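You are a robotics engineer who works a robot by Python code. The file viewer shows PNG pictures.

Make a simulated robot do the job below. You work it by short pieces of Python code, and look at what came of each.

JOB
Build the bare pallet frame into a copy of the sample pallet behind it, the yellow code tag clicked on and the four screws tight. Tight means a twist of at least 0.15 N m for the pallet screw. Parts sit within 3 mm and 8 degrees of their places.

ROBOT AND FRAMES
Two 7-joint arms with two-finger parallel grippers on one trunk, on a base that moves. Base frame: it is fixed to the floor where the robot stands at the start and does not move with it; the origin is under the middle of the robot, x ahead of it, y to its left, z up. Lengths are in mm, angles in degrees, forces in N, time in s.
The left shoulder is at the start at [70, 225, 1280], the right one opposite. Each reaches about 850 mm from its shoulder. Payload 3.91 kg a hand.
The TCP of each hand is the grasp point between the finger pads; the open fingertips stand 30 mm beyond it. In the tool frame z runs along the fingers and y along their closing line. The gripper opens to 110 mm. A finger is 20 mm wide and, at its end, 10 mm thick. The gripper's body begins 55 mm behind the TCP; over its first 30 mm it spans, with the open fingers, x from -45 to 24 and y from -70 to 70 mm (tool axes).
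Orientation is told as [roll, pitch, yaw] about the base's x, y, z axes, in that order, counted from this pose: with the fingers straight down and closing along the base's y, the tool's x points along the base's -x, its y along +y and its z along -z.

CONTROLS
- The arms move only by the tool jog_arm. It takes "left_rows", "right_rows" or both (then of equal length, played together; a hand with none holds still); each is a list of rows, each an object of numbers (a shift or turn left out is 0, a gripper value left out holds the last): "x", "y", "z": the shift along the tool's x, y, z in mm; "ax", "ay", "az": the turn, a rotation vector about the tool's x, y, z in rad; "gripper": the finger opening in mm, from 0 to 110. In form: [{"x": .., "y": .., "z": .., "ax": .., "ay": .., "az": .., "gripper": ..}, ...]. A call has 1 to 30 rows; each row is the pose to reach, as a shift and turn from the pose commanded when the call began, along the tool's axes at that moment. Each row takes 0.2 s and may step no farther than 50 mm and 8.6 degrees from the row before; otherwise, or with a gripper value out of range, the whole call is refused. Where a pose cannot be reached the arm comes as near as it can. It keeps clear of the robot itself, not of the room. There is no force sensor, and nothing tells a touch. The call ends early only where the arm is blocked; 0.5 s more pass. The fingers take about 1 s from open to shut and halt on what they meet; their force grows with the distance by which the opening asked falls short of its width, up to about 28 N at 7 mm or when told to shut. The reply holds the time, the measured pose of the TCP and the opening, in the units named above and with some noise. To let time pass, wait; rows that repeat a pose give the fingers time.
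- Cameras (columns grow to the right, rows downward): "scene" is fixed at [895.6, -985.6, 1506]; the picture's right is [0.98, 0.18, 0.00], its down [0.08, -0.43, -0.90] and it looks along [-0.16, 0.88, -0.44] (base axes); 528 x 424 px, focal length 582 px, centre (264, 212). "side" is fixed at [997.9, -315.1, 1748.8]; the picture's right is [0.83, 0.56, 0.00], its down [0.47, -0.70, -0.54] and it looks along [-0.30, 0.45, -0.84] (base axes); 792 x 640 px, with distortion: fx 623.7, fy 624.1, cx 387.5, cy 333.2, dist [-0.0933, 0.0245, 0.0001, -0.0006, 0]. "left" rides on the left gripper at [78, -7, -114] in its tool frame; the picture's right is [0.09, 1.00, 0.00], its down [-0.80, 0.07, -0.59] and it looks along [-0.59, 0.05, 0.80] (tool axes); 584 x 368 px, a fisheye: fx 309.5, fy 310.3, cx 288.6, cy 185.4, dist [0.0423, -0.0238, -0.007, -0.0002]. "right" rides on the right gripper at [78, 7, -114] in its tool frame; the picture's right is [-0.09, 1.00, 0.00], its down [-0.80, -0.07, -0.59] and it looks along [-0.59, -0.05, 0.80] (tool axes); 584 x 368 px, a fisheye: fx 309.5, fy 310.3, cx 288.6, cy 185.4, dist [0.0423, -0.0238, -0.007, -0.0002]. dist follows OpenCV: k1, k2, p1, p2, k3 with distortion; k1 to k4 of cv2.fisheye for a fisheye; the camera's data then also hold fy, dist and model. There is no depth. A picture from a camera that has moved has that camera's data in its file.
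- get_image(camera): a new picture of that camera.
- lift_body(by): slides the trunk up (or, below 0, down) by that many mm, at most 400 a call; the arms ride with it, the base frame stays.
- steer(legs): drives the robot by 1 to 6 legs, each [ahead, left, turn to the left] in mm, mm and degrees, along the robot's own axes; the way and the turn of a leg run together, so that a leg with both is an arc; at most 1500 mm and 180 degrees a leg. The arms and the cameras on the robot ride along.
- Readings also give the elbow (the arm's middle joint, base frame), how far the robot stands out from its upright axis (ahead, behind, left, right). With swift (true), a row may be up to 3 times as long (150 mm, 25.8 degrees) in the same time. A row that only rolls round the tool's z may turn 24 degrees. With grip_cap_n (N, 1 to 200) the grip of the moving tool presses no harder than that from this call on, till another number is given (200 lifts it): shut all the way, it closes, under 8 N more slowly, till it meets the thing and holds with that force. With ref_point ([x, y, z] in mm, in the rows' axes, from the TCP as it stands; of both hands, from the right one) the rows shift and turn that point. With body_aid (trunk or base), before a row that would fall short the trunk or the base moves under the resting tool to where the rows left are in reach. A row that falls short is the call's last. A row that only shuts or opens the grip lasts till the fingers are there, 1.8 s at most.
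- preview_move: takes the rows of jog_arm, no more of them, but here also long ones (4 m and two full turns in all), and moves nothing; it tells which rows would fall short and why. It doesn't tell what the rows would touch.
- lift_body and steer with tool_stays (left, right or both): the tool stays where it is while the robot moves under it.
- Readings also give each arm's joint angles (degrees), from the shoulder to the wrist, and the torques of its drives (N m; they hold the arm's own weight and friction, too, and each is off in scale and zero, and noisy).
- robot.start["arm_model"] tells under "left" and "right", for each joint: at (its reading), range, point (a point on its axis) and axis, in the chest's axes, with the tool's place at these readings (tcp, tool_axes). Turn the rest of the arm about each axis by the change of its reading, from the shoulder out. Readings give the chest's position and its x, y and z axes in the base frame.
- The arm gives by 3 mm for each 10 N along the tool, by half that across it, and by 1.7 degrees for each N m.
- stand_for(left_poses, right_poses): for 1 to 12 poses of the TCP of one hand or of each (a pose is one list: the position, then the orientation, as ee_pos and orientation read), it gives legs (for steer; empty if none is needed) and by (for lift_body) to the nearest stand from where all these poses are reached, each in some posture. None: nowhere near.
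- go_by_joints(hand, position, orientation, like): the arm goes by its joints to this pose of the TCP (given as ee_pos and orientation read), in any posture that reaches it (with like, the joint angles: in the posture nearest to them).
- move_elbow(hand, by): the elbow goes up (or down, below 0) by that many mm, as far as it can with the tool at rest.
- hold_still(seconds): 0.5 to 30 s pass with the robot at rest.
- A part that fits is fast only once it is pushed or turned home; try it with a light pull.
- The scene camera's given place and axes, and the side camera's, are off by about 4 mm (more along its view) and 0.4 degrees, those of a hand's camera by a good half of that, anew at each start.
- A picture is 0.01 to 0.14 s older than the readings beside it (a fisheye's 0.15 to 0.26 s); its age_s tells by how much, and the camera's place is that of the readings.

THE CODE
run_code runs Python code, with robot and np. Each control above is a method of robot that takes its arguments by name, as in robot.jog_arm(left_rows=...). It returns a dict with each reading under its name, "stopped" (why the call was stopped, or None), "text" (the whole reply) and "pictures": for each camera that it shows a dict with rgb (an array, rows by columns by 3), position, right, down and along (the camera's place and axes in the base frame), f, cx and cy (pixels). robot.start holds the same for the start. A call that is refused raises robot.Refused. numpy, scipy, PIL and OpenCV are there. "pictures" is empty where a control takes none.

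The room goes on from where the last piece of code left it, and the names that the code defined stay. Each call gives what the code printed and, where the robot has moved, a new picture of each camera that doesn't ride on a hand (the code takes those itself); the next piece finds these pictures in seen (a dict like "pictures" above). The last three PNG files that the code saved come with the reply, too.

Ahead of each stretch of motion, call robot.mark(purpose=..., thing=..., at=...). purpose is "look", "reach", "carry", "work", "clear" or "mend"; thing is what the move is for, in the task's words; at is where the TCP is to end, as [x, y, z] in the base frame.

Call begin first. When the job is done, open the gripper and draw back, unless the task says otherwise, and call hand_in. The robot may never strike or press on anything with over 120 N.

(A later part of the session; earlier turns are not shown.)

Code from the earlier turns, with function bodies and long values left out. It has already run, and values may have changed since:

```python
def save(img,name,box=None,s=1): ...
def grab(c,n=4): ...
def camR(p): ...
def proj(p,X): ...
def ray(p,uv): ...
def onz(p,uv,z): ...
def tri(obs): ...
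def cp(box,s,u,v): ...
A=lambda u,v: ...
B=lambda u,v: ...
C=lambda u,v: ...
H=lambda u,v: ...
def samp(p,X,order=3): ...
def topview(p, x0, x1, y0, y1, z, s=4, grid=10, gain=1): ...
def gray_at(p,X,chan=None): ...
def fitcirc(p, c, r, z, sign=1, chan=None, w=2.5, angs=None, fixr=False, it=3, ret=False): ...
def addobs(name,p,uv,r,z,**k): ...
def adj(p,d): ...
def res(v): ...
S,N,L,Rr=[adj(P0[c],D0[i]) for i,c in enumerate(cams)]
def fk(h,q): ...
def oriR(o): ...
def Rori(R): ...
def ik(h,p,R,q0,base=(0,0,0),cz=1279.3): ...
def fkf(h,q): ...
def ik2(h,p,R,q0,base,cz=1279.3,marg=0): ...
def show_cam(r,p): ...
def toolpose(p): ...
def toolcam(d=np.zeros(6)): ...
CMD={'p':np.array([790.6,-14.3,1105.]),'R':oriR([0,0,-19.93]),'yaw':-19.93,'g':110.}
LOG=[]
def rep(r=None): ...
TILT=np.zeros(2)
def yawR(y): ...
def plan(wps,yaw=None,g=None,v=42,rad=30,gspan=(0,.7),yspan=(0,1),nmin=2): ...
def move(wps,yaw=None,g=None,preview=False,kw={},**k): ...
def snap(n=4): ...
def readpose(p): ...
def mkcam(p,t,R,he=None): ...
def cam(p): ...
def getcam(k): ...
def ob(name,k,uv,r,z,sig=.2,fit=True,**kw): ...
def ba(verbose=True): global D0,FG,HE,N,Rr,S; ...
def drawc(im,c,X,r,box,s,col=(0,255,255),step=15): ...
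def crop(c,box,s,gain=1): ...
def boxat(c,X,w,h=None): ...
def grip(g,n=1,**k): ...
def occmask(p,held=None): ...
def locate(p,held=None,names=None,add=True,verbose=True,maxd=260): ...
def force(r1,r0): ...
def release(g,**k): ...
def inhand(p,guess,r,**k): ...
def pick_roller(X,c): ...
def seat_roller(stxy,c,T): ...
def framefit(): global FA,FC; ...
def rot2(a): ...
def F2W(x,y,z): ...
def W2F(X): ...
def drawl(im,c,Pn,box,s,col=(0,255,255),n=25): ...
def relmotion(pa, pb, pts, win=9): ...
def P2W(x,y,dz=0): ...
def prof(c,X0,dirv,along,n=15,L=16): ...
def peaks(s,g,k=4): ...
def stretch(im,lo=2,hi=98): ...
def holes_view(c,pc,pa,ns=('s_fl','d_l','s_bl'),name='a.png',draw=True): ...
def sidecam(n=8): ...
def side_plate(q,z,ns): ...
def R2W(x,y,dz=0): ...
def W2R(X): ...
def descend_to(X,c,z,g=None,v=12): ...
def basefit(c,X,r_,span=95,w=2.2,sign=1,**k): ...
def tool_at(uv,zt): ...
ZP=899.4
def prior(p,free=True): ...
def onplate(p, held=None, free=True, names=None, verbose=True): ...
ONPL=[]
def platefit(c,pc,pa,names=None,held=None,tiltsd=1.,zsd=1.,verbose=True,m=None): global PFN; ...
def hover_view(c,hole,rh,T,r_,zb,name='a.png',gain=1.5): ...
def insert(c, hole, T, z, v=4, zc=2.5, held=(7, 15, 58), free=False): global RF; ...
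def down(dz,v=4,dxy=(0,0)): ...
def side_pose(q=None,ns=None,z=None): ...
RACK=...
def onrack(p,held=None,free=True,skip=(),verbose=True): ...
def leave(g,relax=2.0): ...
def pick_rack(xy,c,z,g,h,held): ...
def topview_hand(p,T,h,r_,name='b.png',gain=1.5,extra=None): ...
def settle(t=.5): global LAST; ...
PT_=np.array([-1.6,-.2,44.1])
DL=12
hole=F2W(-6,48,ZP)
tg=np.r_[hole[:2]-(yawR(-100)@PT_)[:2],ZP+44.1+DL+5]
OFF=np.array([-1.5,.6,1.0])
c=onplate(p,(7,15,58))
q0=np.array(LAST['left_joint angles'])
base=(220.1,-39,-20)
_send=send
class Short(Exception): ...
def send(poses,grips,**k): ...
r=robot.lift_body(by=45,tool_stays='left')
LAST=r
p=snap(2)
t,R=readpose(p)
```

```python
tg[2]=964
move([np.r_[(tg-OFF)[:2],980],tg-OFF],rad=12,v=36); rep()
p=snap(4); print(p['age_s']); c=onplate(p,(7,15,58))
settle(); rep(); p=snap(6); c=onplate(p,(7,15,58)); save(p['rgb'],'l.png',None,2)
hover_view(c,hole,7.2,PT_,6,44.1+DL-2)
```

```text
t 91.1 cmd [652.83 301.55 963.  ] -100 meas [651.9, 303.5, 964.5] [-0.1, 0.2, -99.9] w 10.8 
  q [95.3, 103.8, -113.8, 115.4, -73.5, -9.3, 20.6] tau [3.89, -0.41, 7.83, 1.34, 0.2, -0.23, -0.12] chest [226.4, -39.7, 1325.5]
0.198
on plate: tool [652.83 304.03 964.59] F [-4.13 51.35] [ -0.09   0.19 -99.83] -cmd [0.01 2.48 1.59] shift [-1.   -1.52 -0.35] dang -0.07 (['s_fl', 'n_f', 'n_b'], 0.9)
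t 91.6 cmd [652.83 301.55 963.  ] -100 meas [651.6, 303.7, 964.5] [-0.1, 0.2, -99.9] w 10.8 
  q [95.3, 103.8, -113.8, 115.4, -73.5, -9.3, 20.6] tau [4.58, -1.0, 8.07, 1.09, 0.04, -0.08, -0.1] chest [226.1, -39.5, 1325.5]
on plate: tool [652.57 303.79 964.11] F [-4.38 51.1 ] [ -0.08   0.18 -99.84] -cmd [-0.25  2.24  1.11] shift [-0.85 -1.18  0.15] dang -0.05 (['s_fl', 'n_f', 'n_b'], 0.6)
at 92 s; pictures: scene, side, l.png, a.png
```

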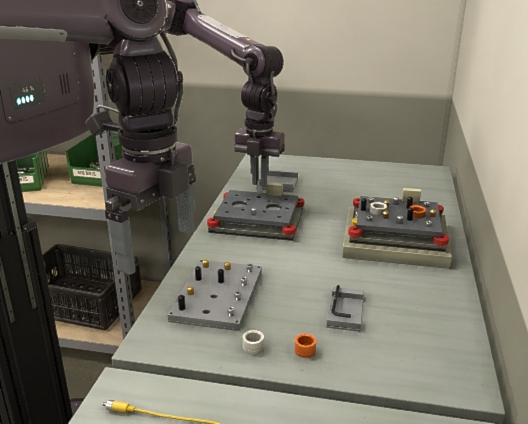

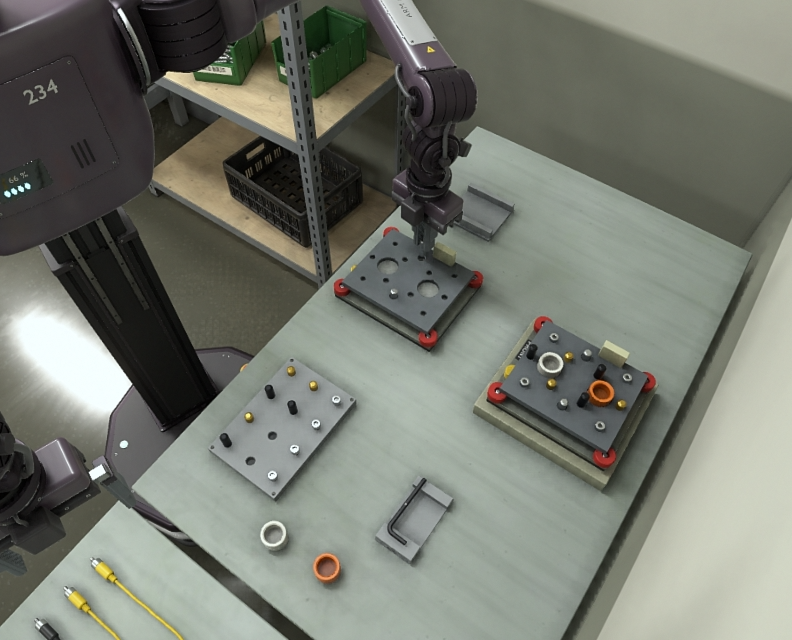

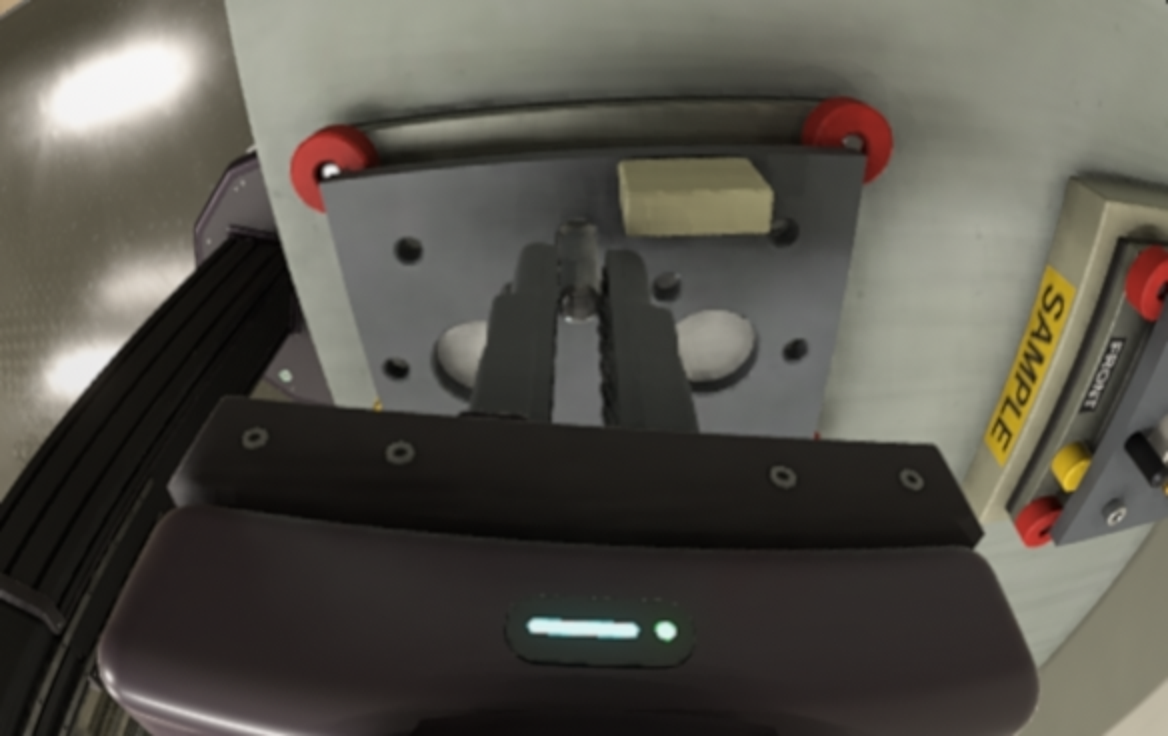

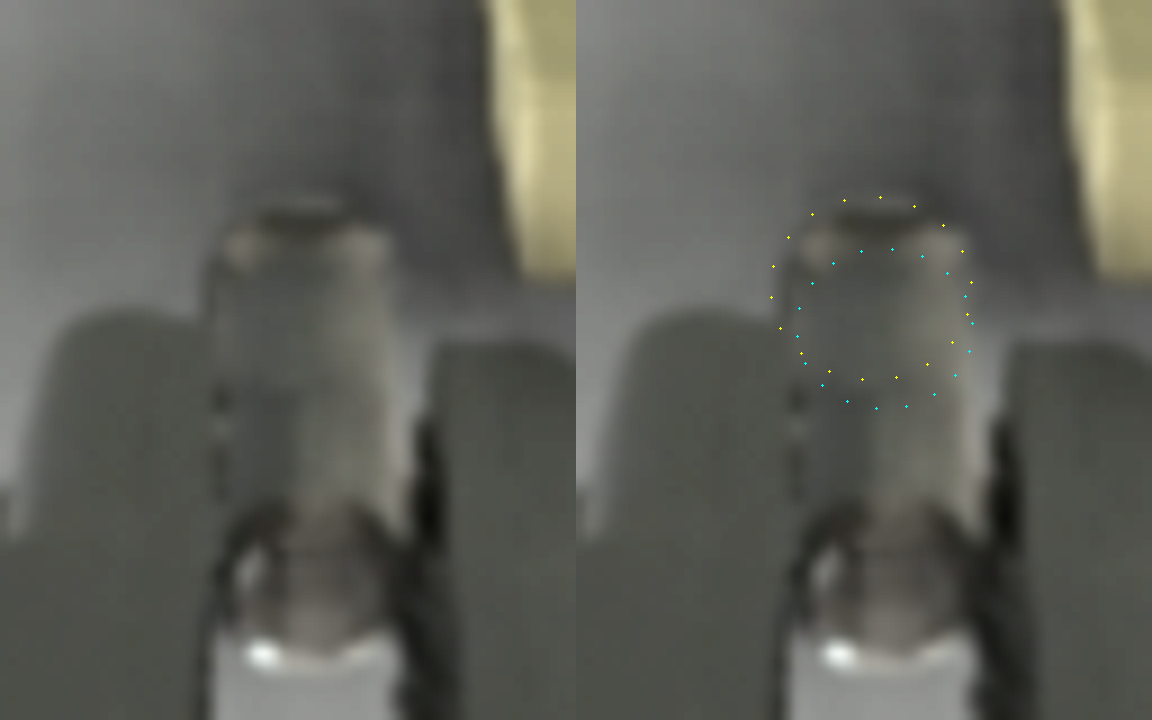

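```python
def approach(c,hole,T,z,frac=1.):
    d=(hole[:2]-(c['t']+c['R']@T)[:2])*frac; dz=c['t'][2]-z; q=CMD['p'].copy(); print('corr',d)
    n=max(2,int(np.ceil(dz/4))); send([(q+np.r_[d*min(1,(i+1)/max(1,n-1)),-dz*(i+1)/n],CMD['R']) for i in range(n)],[CMD['g']]*n); rep()
robot.mark(purpose='work',thing='second dowel pin',at=[651,302,933])
approach(c,hole,PT_,ZP+44.1+DL+2.2,.7)
p=snap(6); c=onplate(p,(7,15,58)); err=hole[:2]-(c['t']+c['R']@PT_)[:2]; print('err',err)
hover_view(c,hole,7.2,PT_,6,44.1+DL-2)
```

```text
corr [-0.82 -1.17]
t 92.4 cmd [652.   300.38 956.59] -100 meas [649.8, 301.0, 959.0] [-0.1, 0.2, -99.9] w 10.8 
  q [94.7, 103.4, -114.6, 115.3, -72.2, -9.7, 20.8] tau [4.03, -0.46, 7.93, 0.79, 0.2, -0.05, -0.15] chest [226.1, -39.5, 1325.5]
on plate: tool [651.67 301.71 958.13] F [-5.24 49.  ] [ -0.08   0.18 -99.73] -cmd [-0.33  1.33  1.54] shift [-0.92 -0.62  0.19] dang -0.13 (['s_fl', 'n_f', 'n_b'], 0.4)
err [-0.28  0.41]
at 92 s; pictures: scene, side, a.png
```

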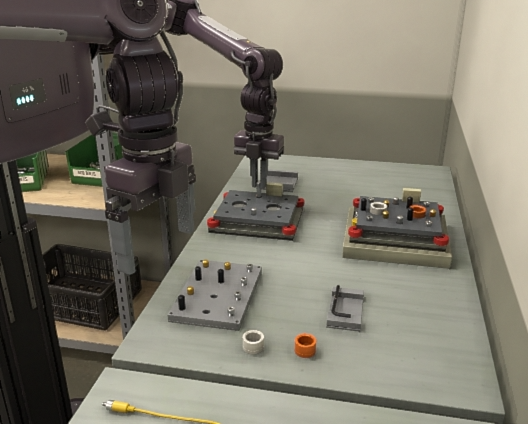

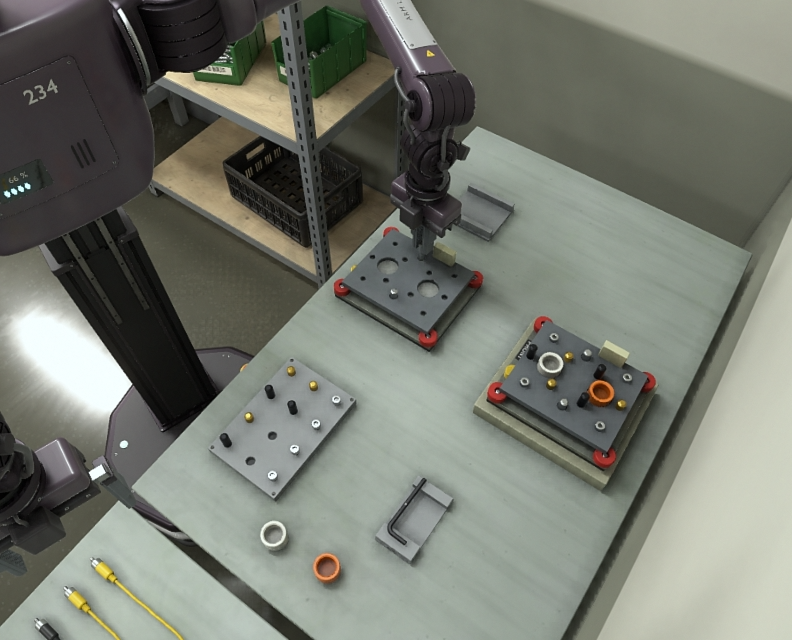

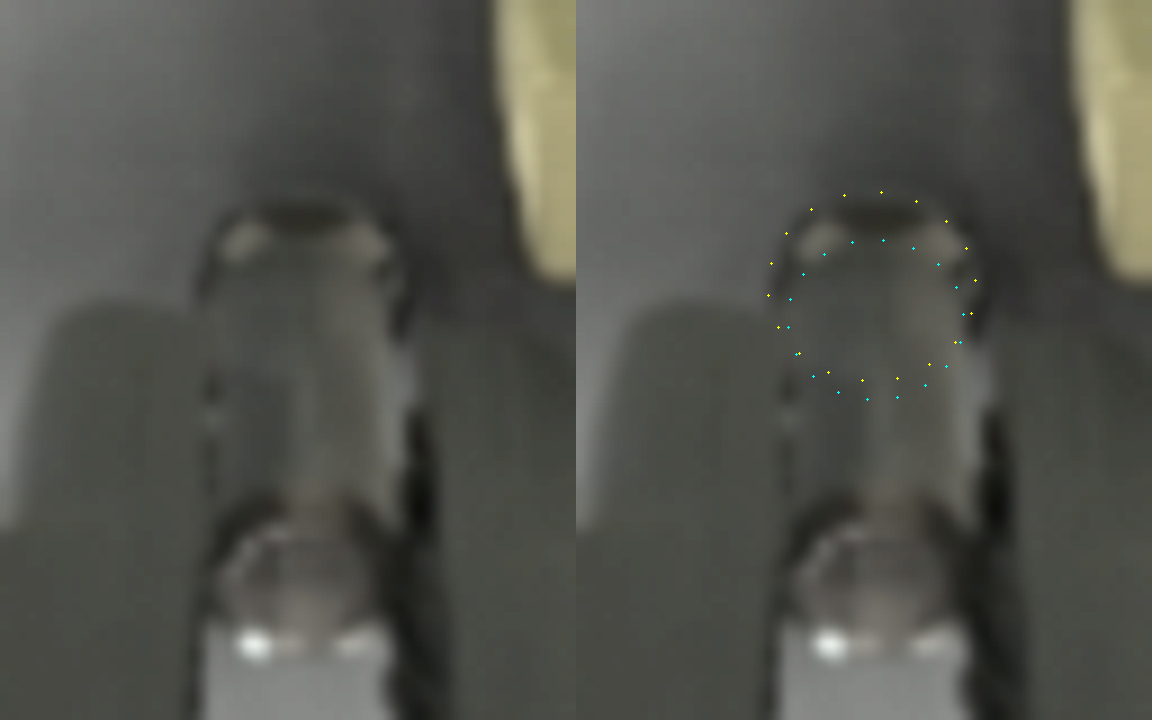

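```python
RF=LAST
send([(CMD['p']+[0,.8,-z],CMD['R']) for z in (1.5,4,8,12,15.5)],[CMD['g']]*5); rep(); print(force(LAST,RF))
if LAST['left_ee_pos'][2]-CMD['p'][2]<3:
    down(CMD['p'][2]-929.8)
p=snap(); c=onplate(p,(7,15,36),free=False); hover_view(c,hole,7.3,PT_,6,c['t'][2]-ZP)
s=side_pose(None,['s_fr','s_br','s_bl','n_b','n_br','n_fr','n_f'])
```

```text
t 93.7 cmd [652.   301.18 941.09] -100 meas [651.2, 302.1, 941.5] [-0.1, 0.1, -99.9] w 10.8 
  q [93.1, 102.2, -116.6, 113.8, -68.5, -10.0, 19.9] tau [3.68, -0.1, 7.43, 0.94, -0.12, -0.47, -0.09] chest [226.2, -39.8, 1325.5]
(array([-1.61,  0.06, -0.14]), array([ 0.43, -0.3 ,  0.06]))
t 94.7 cmd [652.   301.18 929.8 ] -100 meas [650.1, 303.7, 933.6] [0.0, 0.2, -99.9] w 10.8 
  q [92.1, 101.2, -117.8, 112.8, -66.1, -10.3, 19.6] tau [3.05, -0.3, 6.18, 0.61, 0.12, -0.23, -0.13] chest [225.6, -39.3, 1326.6]
F (array([-0.49, -0.15, -5.75]), array([ 0.19, -0.13,  0.02]))
on plate: tool [652.07 302.7  933.26] F [-4.86 50.  ] [  0.     0.22 -99.88] -cmd [0.07 1.52 3.46] shift [-1.61  0.68  0.28] dang 0.01 (['s_fl', 'n_b'], 0.3)
plate on frame [-0.54  0.16] ang -0.24 [('s_fr', [-1.0, 0.5]), ('s_br', [-0.5, 0.1]), ('s_bl', [0.6, -0.4]), ('n_b', [-0.5, -0.0]), ('n_br', [-0.5, 0.0]), ('n_fr', [-1.1, 0.3]), ('n_f', [-0.8, -0.0])]
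at 95 s; pictures: scene, side, a.png
```

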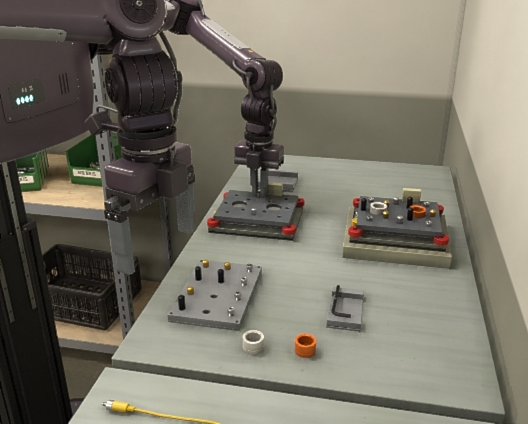

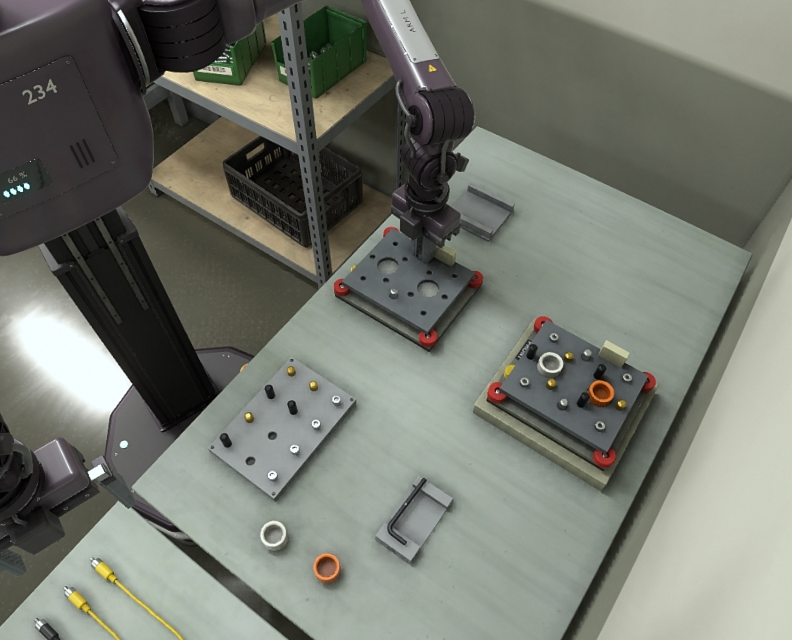

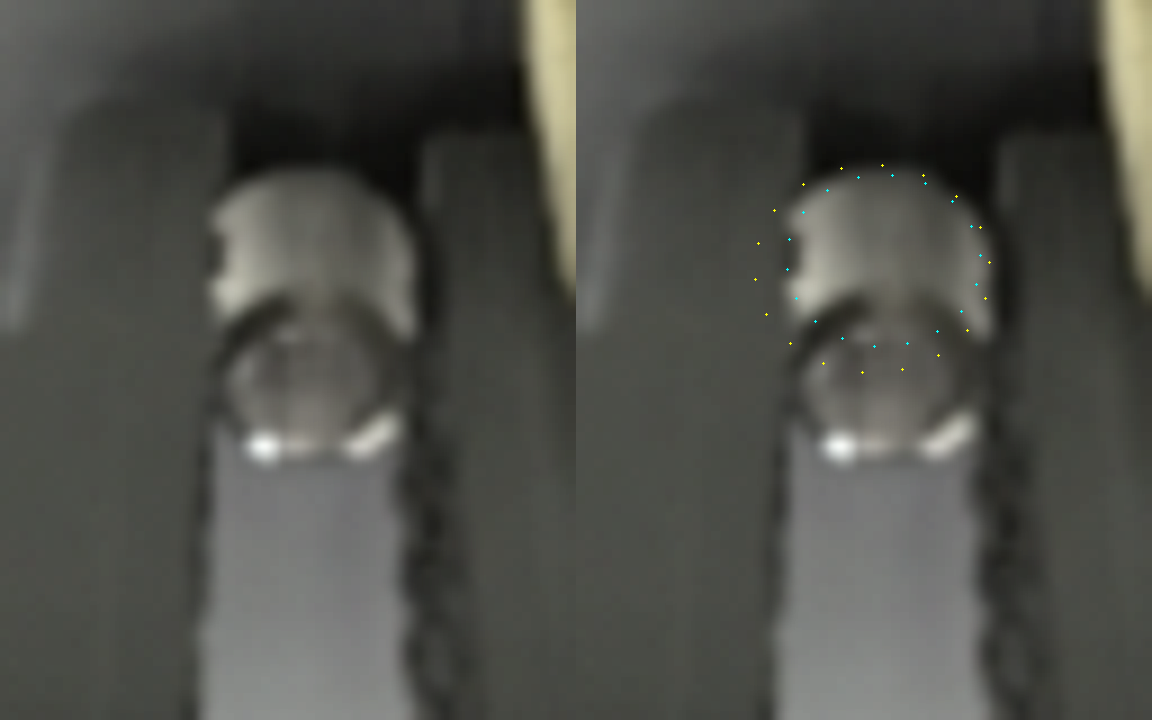

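```python
ONPL.append((F2W(-6,48,ZP),7,16))
robot.mark(purpose='clear',thing='second dowel pin',at=[651,302,965])
leave(19)
OFF=np.array([-1.3,.7,1.3]); TILT[:]=[.22,-.22]
tgt=R2W(46,75,37)
wp=[CMD['p']+[0,0,36],tgt-OFF+[0,0,52],tgt-OFF+[0,0,16]]
robot.mark(purpose='reach',thing='first screw',at=tgt.tolist())
move(wp,yaw=-80,g=26,rad=18,v=42,gspan=(.25,.8),yspan=(.15,.9)); rep()
p=snap(); c=onrack(p); save(p['rgb'],'l.png',None,2)
X=R2W(46,75,13.5); print(W2R(fitcirc(c,X,6.5,X[2],sign=-1,w=1.5)[0]))
b=boxat(c,X-[0,0,6],48); im=crop(c,b,12,1.3); im0=im.copy(); drawc(im,c,X,6.5,b,12); drawc(im,c,X-[0,0,8],6.5,b,12,(255,0,255)); drawc(im,c,X-[0,0,13.5],4.8,b,12,(255,255,0)); save(np.hstack([im0,im]),'a.png')
s=side_pose(None,['s_fr','s_fl','s_br','s_bl','n_f','n_b','n_fr','n_fl','n_br','n_bl'])
```

```text
t 99.0 cmd [689.52  -1.73 927.3 ] -80 meas [688.0, -0.1, 928.8] [0.2, 0.2, -80.1] w 25.8 
  q [87.9, 45.0, -112.4, 106.3, -67.5, -8.4, 89.9] tau [15.06, 0.43, 7.93, 0.66, 0.13, 0.04, -0.16] chest [227.7, -40.9, 1322.5]
on rack: tool [688.34  -1.25 929.29] R [46.12 74.78] [  0.18   0.2  -80.08] -cmd [-1.18  0.48  1.98] corr [ 0.08 -0.53  0.22] [((-46, 25), [-0.3, -0.2], 6.1), ((-46, 75), [0.1, 0.1], 6.4), ((0, 75), [-0.0, 0.1], 6.4), ((46, 75), [-0.2, 0.0], 6.5), ((-61, 93), [0.2, 0.1], 2.8), ((61, 93), [0.0, -0.2], 2.8)]
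[45.83 74.99]
plate on frame [-0.48  0.11] ang -0.15 [('s_fl', [-0.4, 0.2]), ('s_br', [-0.6, 0.4]), ('s_bl', [0.2, -0.4]), ('n_b', [-0.8, 0.5]), ('n_fr', [-1.1, 0.3]), ('n_fl', [-0.4, 0.0]), ('n_br', [-0.4, 0.1]), ('n_bl', [-0.2, -0.3])]
at 99 s; pictures: scene, side, l.png, a.png
```

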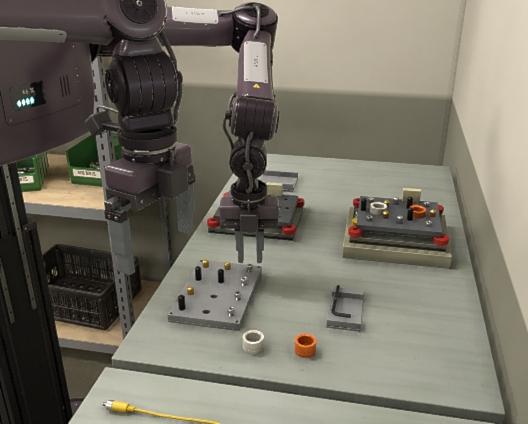

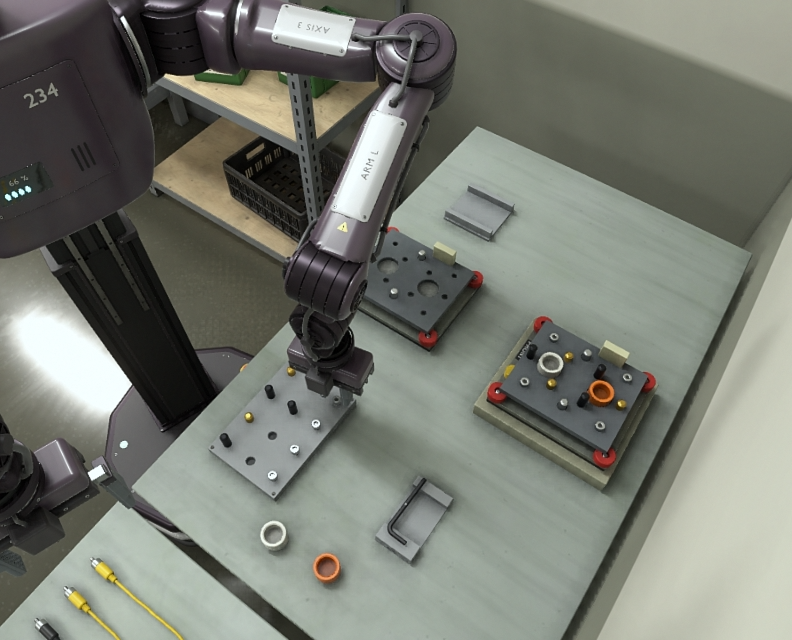

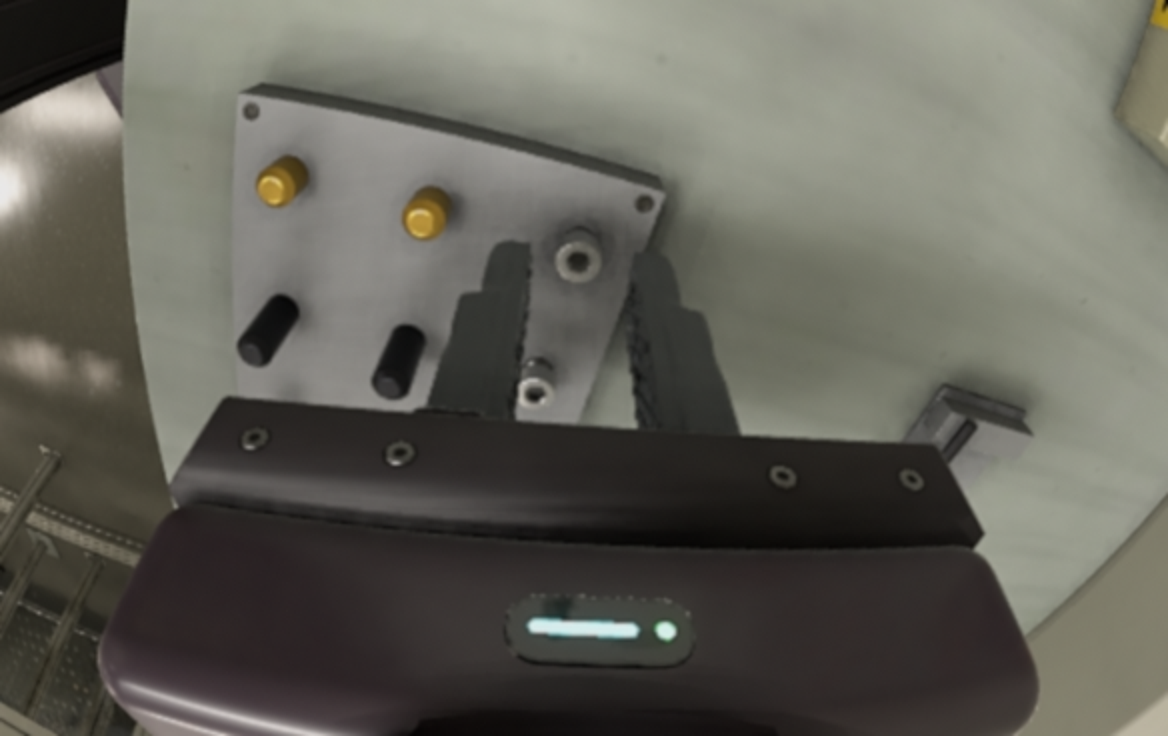

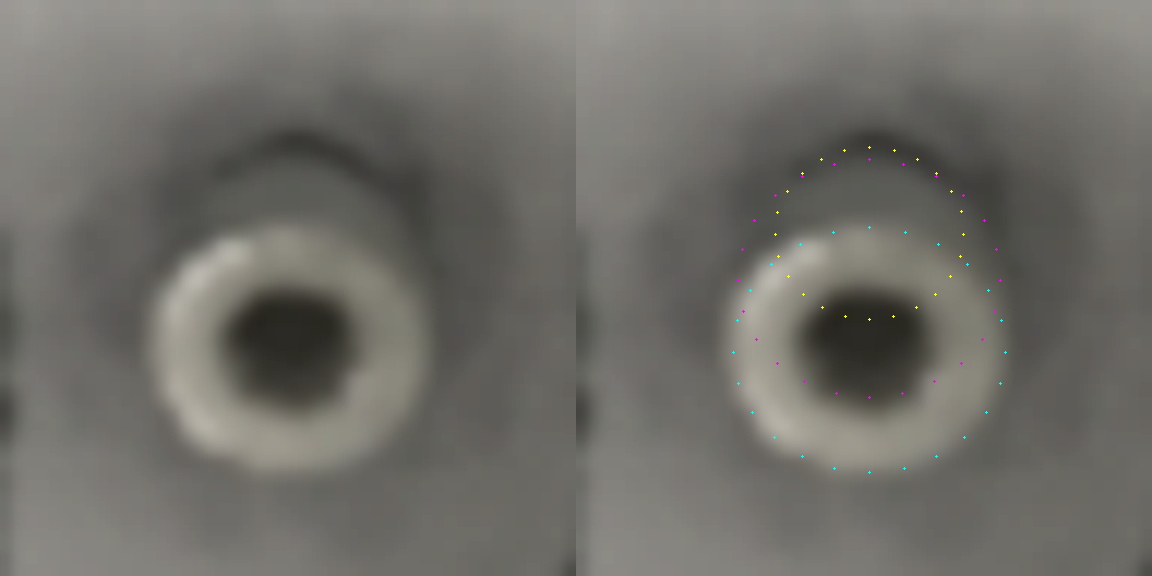

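```python
def pick_rack(xy,c,z,g,held,drift=(.3,.5),tol=.7,gopen=None):
    X=R2W(*xy)-yawR(CMD['yaw'])@np.array([0,-.15,0]); off=c['t']-CMD['p']; off[2]=(off[2]+OFF[2])/2; tg=np.r_[X[:2]-drift,z]-off
    move([np.r_[tg[:2],CMD['p'][2]-6],tg],v=11,rad=3,g=gopen)
    p=snap(); cc=onrack(p,held,skip=[xy],verbose=False); T=cc['R'].T@(R2W(*xy)-cc['t']); print('before closing',T,'z',cc['t'][2])
    d=X-cc['t']; d[2]=z-cc['t'][2]
    if np.linalg.norm(d[:2])>tol or abs(d[2])>.8:
        q=CMD['p']+d*.85; send([(q,CMD['R'])]*2,[CMD['g'],g])
    else: grip(g)
    rep(); p=snap(); cc=onrack(p,held,skip=[xy]); T=cc['R'].T@(R2W(*xy)-cc['t']); print('foot in tool',T)
    return p,cc,T
p,c,PT_=pick_rack((46,75),c,912.8,3,(7.5,20,38)); RACK[(46,75)]='hole4'
def head(p,zt,guess=(0,0)):
    A_=inhand(p,[*guess,zt],3.3,w=1.2); B_=inhand(p,[*A_[0][:2],zt],6.5,sign=-1,w=1.2,angs=np.r_[-45:46:6,135:226:6]); return A_,B_
print(head(p,PT_[2]-13.5,PT_[:2])); topview_hand(p,PT_,13.5,6.5)
```

```text
before closing [-0.02 -1.23 38.17] z 913.7753029282048
t 100.7 cmd [688.44  -2.01 910.33] -80 meas [687.2, -1.5, 912.1] [0.1, 0.2, -80.0] w 12.1 
  q [85.8, 44.2, -113.0, 104.5, -65.6, -9.6, 88.8] tau [15.31, 0.7, 7.97, 1.45, 0.03, -0.06, -0.15] chest [227.7, -41.0, 1322.4]
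on rack: tool [688.66  -1.3  911.94] R [46.44 74.74] [  0.13   0.26 -80.01] -cmd [0.22 0.71 1.61] corr [ 1.15 -0.08  0.24] [((-46, 25), [-0.2, -0.2], 6.0), ((-46, 75), [0.2, 0.1], 6.3), ((0, 25), [-0.2, -0.2], 6.1), ((0, 75), [0.0, 0.1], 6.4), ((-61, 93), [0.2, -0.0], 2.9), ((61, 93), [-0.1, 0.0], 2.8)]
foot in tool [ 0.18 -0.46 36.33]
((array([ 0.01, -0.12, 22.83]), np.float64(3.3709162879809123), 0.1503539740215023), (array([ 0.24, -0.44, 22.83]), np.float64(6.493701677409349), 0.12437047621063124))
at 101 s; pictures: scene, side, b.png
```

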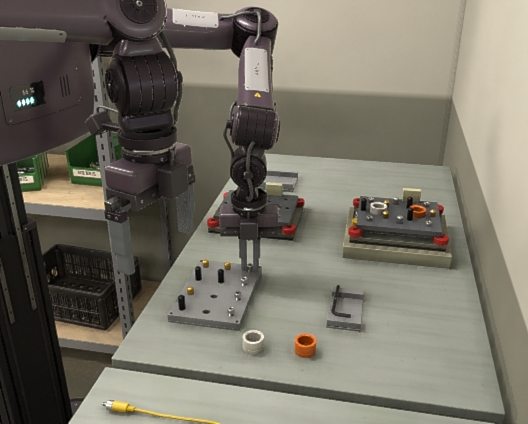

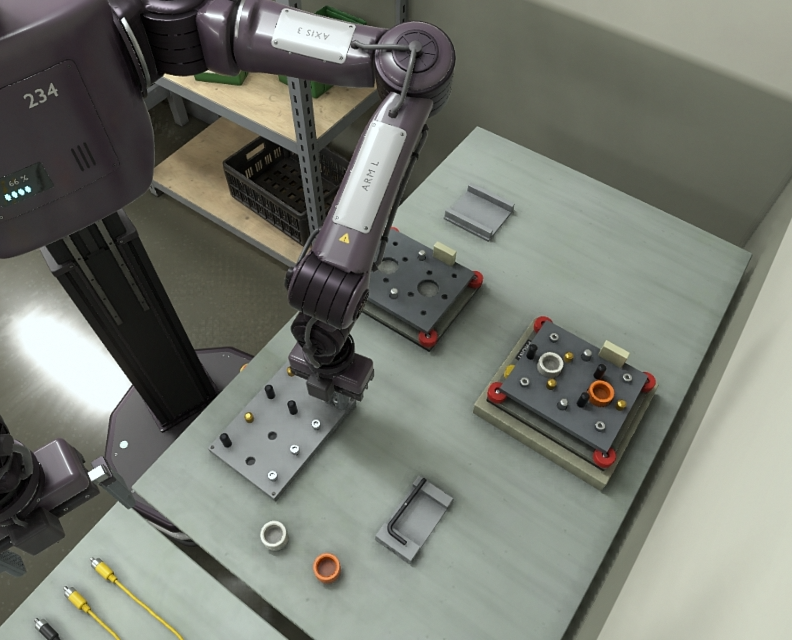

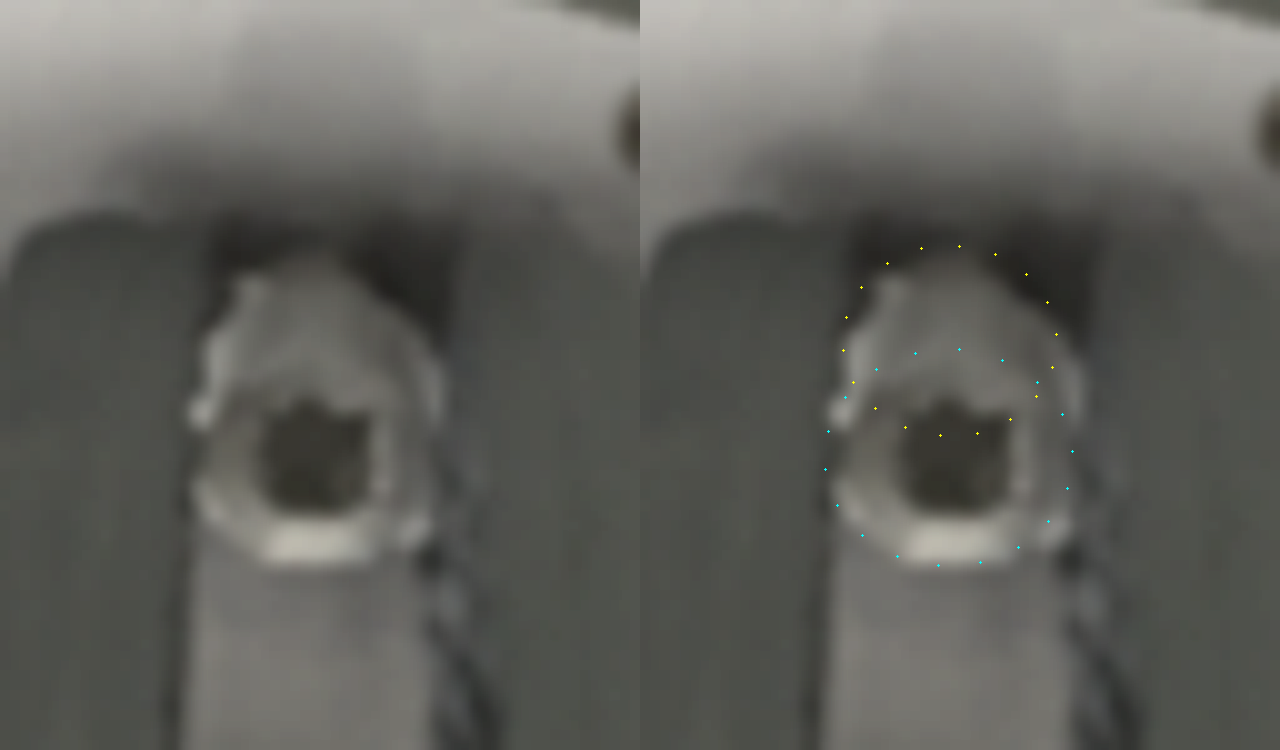

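```python
PT_=np.array([.1,-.15,36.3]); ZH=22.8; OFF=np.array([-.9,1.0,1.5])
hole=F2W(62,-48,ZP); tg=np.r_[hole[:2]-(yawR(22)@PT_)[:2],955]
robot.mark(purpose='carry',thing='first screw',at=[tg[0],tg[1],936])
move([CMD['p']+[0,0,18],np.r_[CMD['p'][:2],968],np.r_[(tg-OFF)[:2],968],tg-OFF],yaw=22,rad=14,v=40,yspan=(.06,.96)); rep()
p=snap(6); c=onplate(p,(7.5,20,52)); save(p['rgb'],'l.png',None,2); print(head(p,ZH,PT_[:2]))
hover_view(c,hole,4.8,PT_,4,ZH+8+17)
n1=grab('scene',6); q=dict(N); q['rgb']=n1['rgb']; b=boxat(q,hole+[0,0,15],40); im=crop(q,b,16,1.3)
for z in (0,4,8,12): drawc(im,q,hole+[0,0,z],4,b,16,(0,255,255) if z else (255,255,0),60)
save(im,'c.png')
```

```text
t 105.1 cmd [717.61 202.32 953.5 ] 22 meas [717.5, 202.8, 954.6] [0.0, 0.0, 22.0] w 12.1 
  q [83.1, 80.4, -103.3, 108.2, -71.1, -7.5, 158.5] tau [9.28, 0.88, 8.28, 1.09, 0.1, -0.1, -0.09] chest [227.3, -39.3, 1327.5]
on plate: tool [718.2  205.47 954.67] F [ 63.34 -45.79] [ 0.06 -0.   22.2 ] -cmd [0.59 3.15 1.17] shift [-1.23 -1.63  0.32] dang -0.21 (['s_fl', 's_bl', 'B_b', 'n_fl', 'n_br', 'n_bl'], 0.7)
((array([ 1.24, -0.13, 22.8 ]), np.float64(3.631859873750565), 0.22090373753150616), (array([ 0.41, -0.07, 22.8 ]), np.float64(6.583968367782413), 0.104688339058431))
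at 105 s; pictures: scene, side, l.png, a.png, c.png
```

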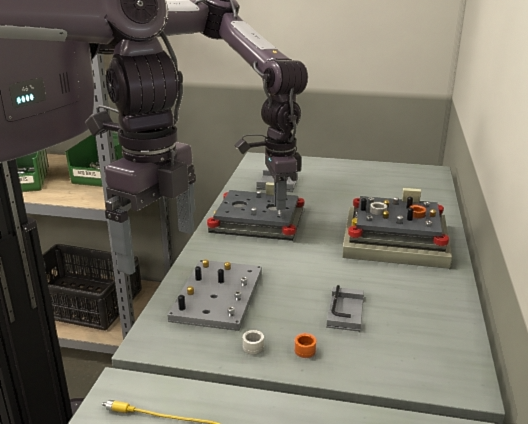

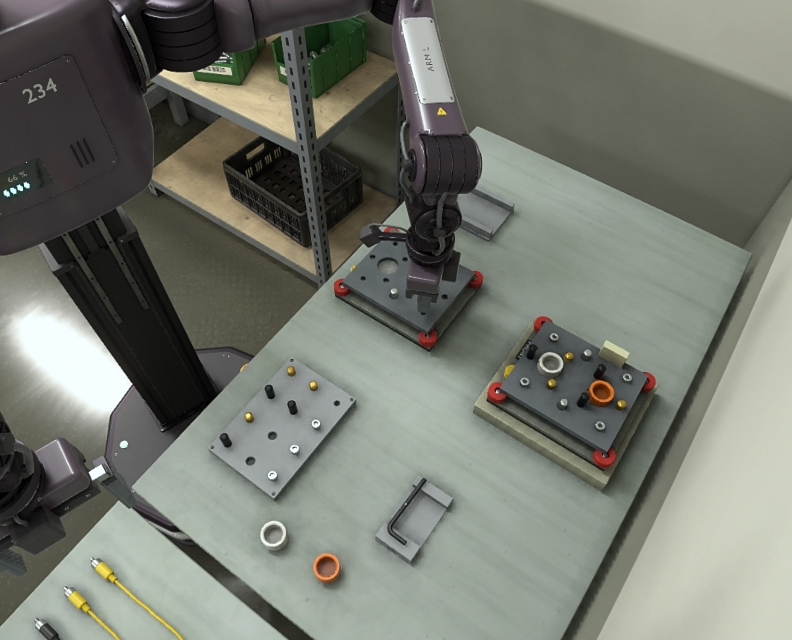

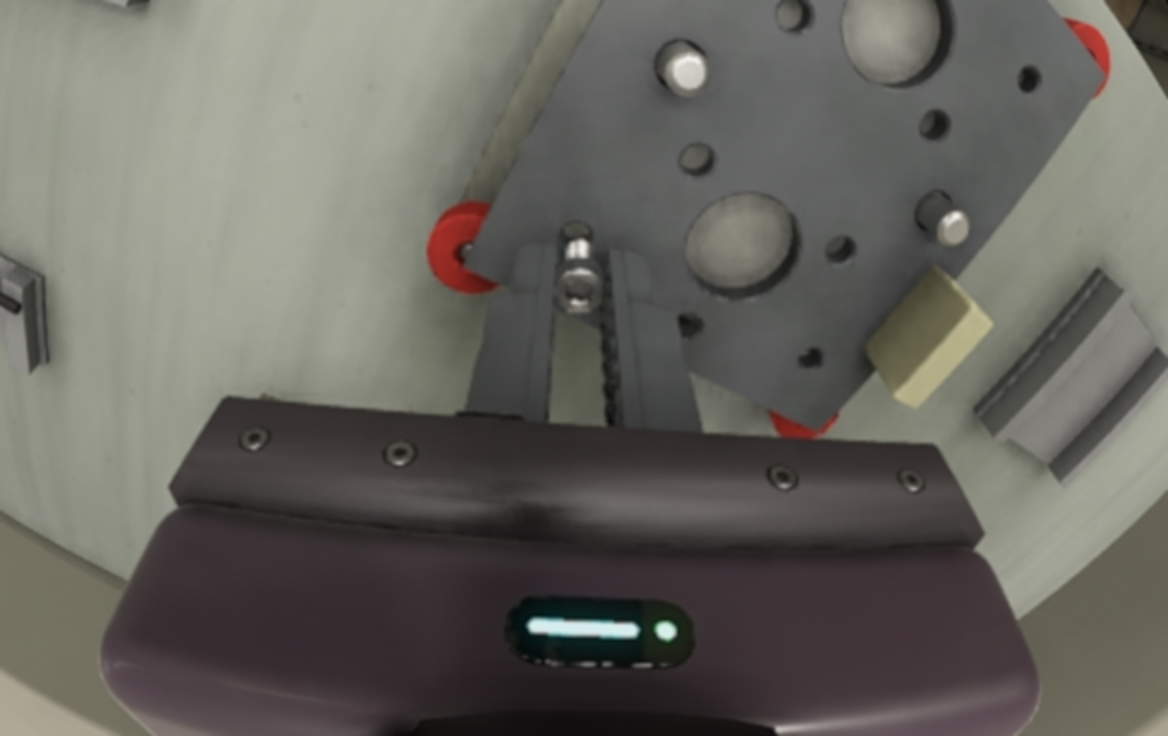

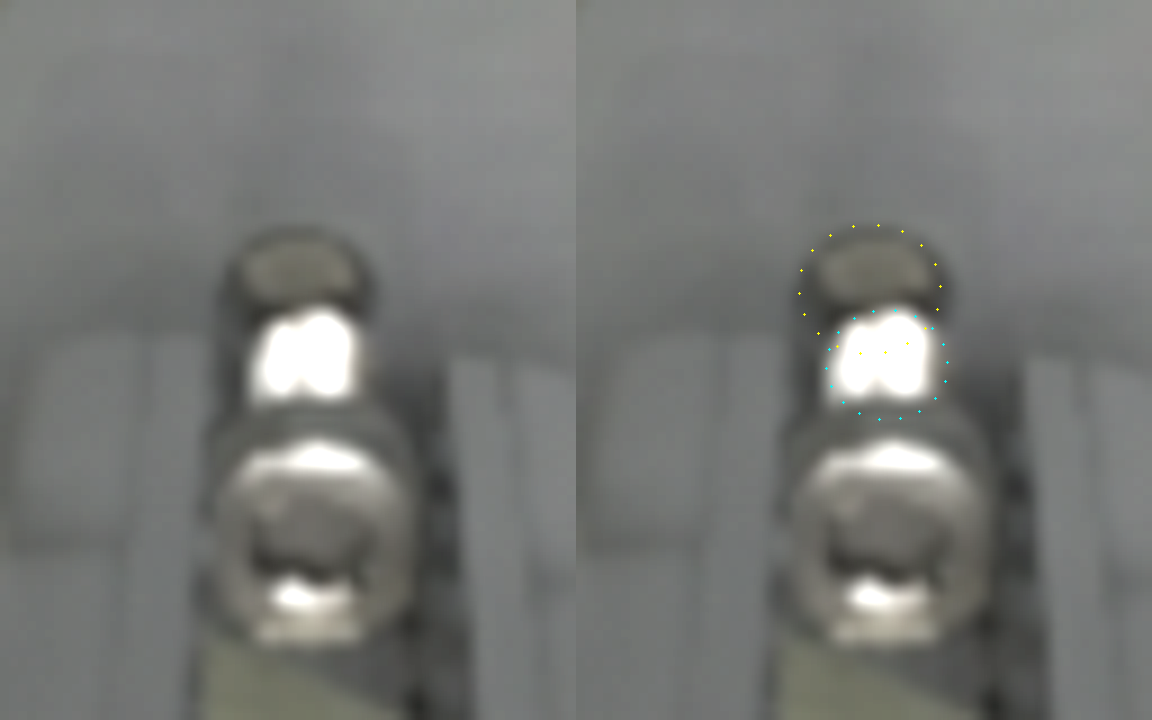

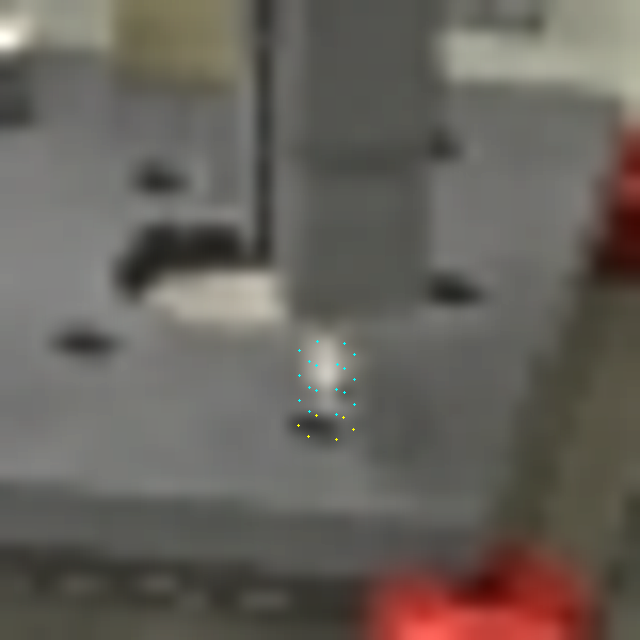

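```python
PT_=np.array([.3,-.15,48.]); aim=hole+[.3,0,0]
robot.mark(purpose='work',thing='first screw',at=[717,203,931])
approach(c,aim,PT_,950.5,.65)
p=snap(6); c=onplate(p,(7.5,20,52)); err=aim[:2]-(c['t']+c['R']@PT_)[:2]; print('err',err)
if np.linalg.norm(err)<1.2:
    RF=LAST; zo=c['t'][2]-CMD['p'][2]
    send([(np.r_[CMD['p'][:2]+err*.9,z-zo],CMD['R']) for z in (949.5,947,943,939,936)],[CMD['g']]*5); rep(); print(force(LAST,RF))
    p=snap(6); c=onplate(p,(7.5,20,40),free=False); print(head(p,ZH,PT_[:2]))
hover_view(c,hole,4.8,PT_,6.5,ZH)
```

```text
corr [-0.55 -1.29]
t 105.8 cmd [717.06 201.04 949.33] 22 meas [714.5, 202.6, 950.6] [0.0, 0.0, 22.0] w 12.1 
  q [82.5, 80.0, -103.5, 108.1, -70.5, -7.8, 158.7] tau [9.52, 1.32, 8.24, 0.99, 0.16, -0.08, -0.09] chest [227.4, -39.3, 1327.5]
on plate: tool [717.15 203.13 951.8 ] F [ 62.34 -48.16] [ 0.08  0.02 22.16] -cmd [0.09 2.09 2.47] shift [-1.41 -0.55 -1.3 ] dang -0.18 (['s_fl', 's_bl', 'B_b', 'n_fl', 'n_br', 'n_bl'], 1.1)
err [0.22 0.36]
t 107.1 cmd [717.26 201.36 933.53] 22 meas [716.2, 202.3, 935.6] [0.0, -0.1, 22.0] w 12.2 
  q [80.7, 79.1, -104.2, 106.6, -67.9, -8.5, 158.0] tau [8.82, 0.85, 7.63, 1.76, 0.24, 0.25, -0.1] chest [227.3, -39.1, 1327.6]
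(array([-1.5 , -1.39, -1.57]), array([-0.03, -0.1 , -0.01]))
on plate: tool [716.89 203.   938.17] F [ 62.08 -48.28] [ 0.03 -0.11 22.05] -cmd [-0.37  1.64  4.64] shift [-0.12 -0.08 -2.27] dang -0.08 (['s_bl', 'B_b', 'n_fr', 'n_fl', 'n_br', 'n_bl'], 0.9)
((array([ 0.69, -0.12, 22.8 ]), np.float64(3.1373858755832726), 0.2004910309455854), (array([ 0.33, -0.05, 22.8 ]), np.float64(6.6259389553105725), 0.09618164183600442))
at 107 s; pictures: scene, side, a.png
```

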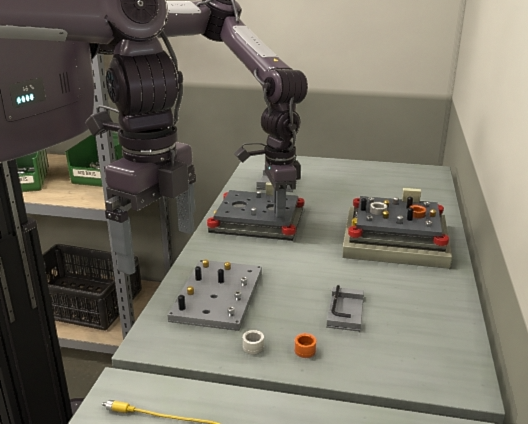

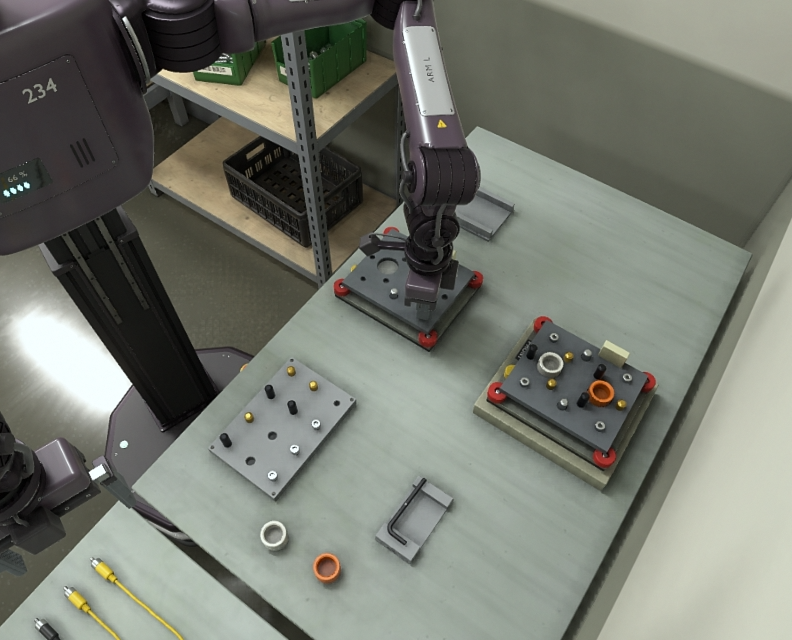

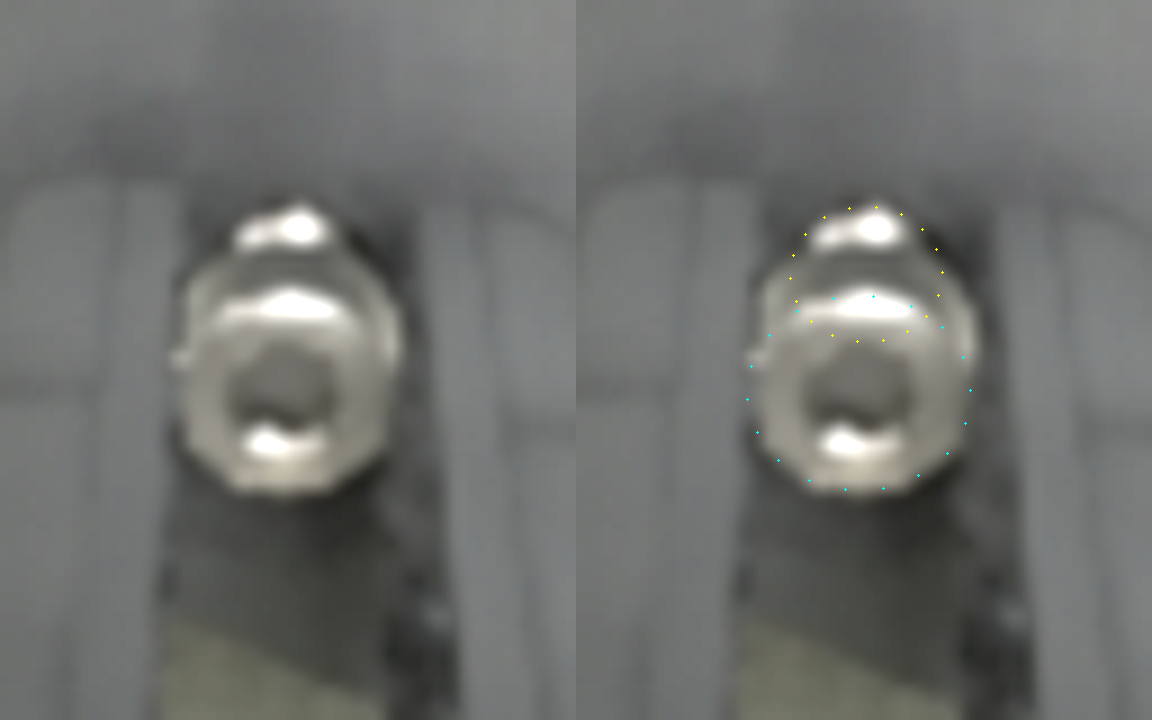

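```python
send([(CMD['p']-[0,0,z],CMD['R']) for z in (1.5,2.5,2.5)],[CMD['g']]*3); rep(); print(force(LAST,RF))
p=snap(6); c=onplate(p,(7.5,20,40),free=False); print(head(p,ZH,PT_[:2]))
s=side_pose(None,['s_fr','s_fl','n_f','n_fr','n_fl','s_bl'])
hover_view(c,hole,4.8,PT_,6.5,ZH)
```

```text
t 107.7 cmd [717.26 201.36 931.03] 22 meas [716.2, 202.2, 935.6] [0.1, -0.1, 22.0] w 12.1 
  q [80.6, 78.8, -104.2, 106.3, -68.0, -8.4, 157.9] tau [7.77, 0.23, 6.48, 0.84, 0.85, 0.38, -0.17] chest [225.7, -39.5, 1327.7]
(array([ 1.8 , -1.69, -8.94]), array([-0.34,  0.28, -0.08]))
on plate: tool [716.59 203.66 935.97] F [ 61.76 -47.63] [ 0.12 -0.12 21.95] -cmd [-0.67  2.3   4.94] shift [ 0.09 -0.92 -0.11] dang 0.02 (['s_fl', 's_bl', 'B_b', 'n_fr', 'n_fl', 'n_br', 'n_bl'], 1.5)
((array([ 0.07, -0.2 , 22.8 ]), np.float64(3.270079765186094), 0.1870803172447868), (array([-0.36,  0.08, 22.8 ]), np.float64(6.655081679046161), 0.09647353659472957))
plate on frame [-0.58 -0.07] ang 0.22 [('s_fr', [-0.2, -0.4]), ('s_fl', [-0.8, 0.1]), ('n_fr', [-0.6, -0.3])]
at 108 s; pictures: scene, side, a.png
```

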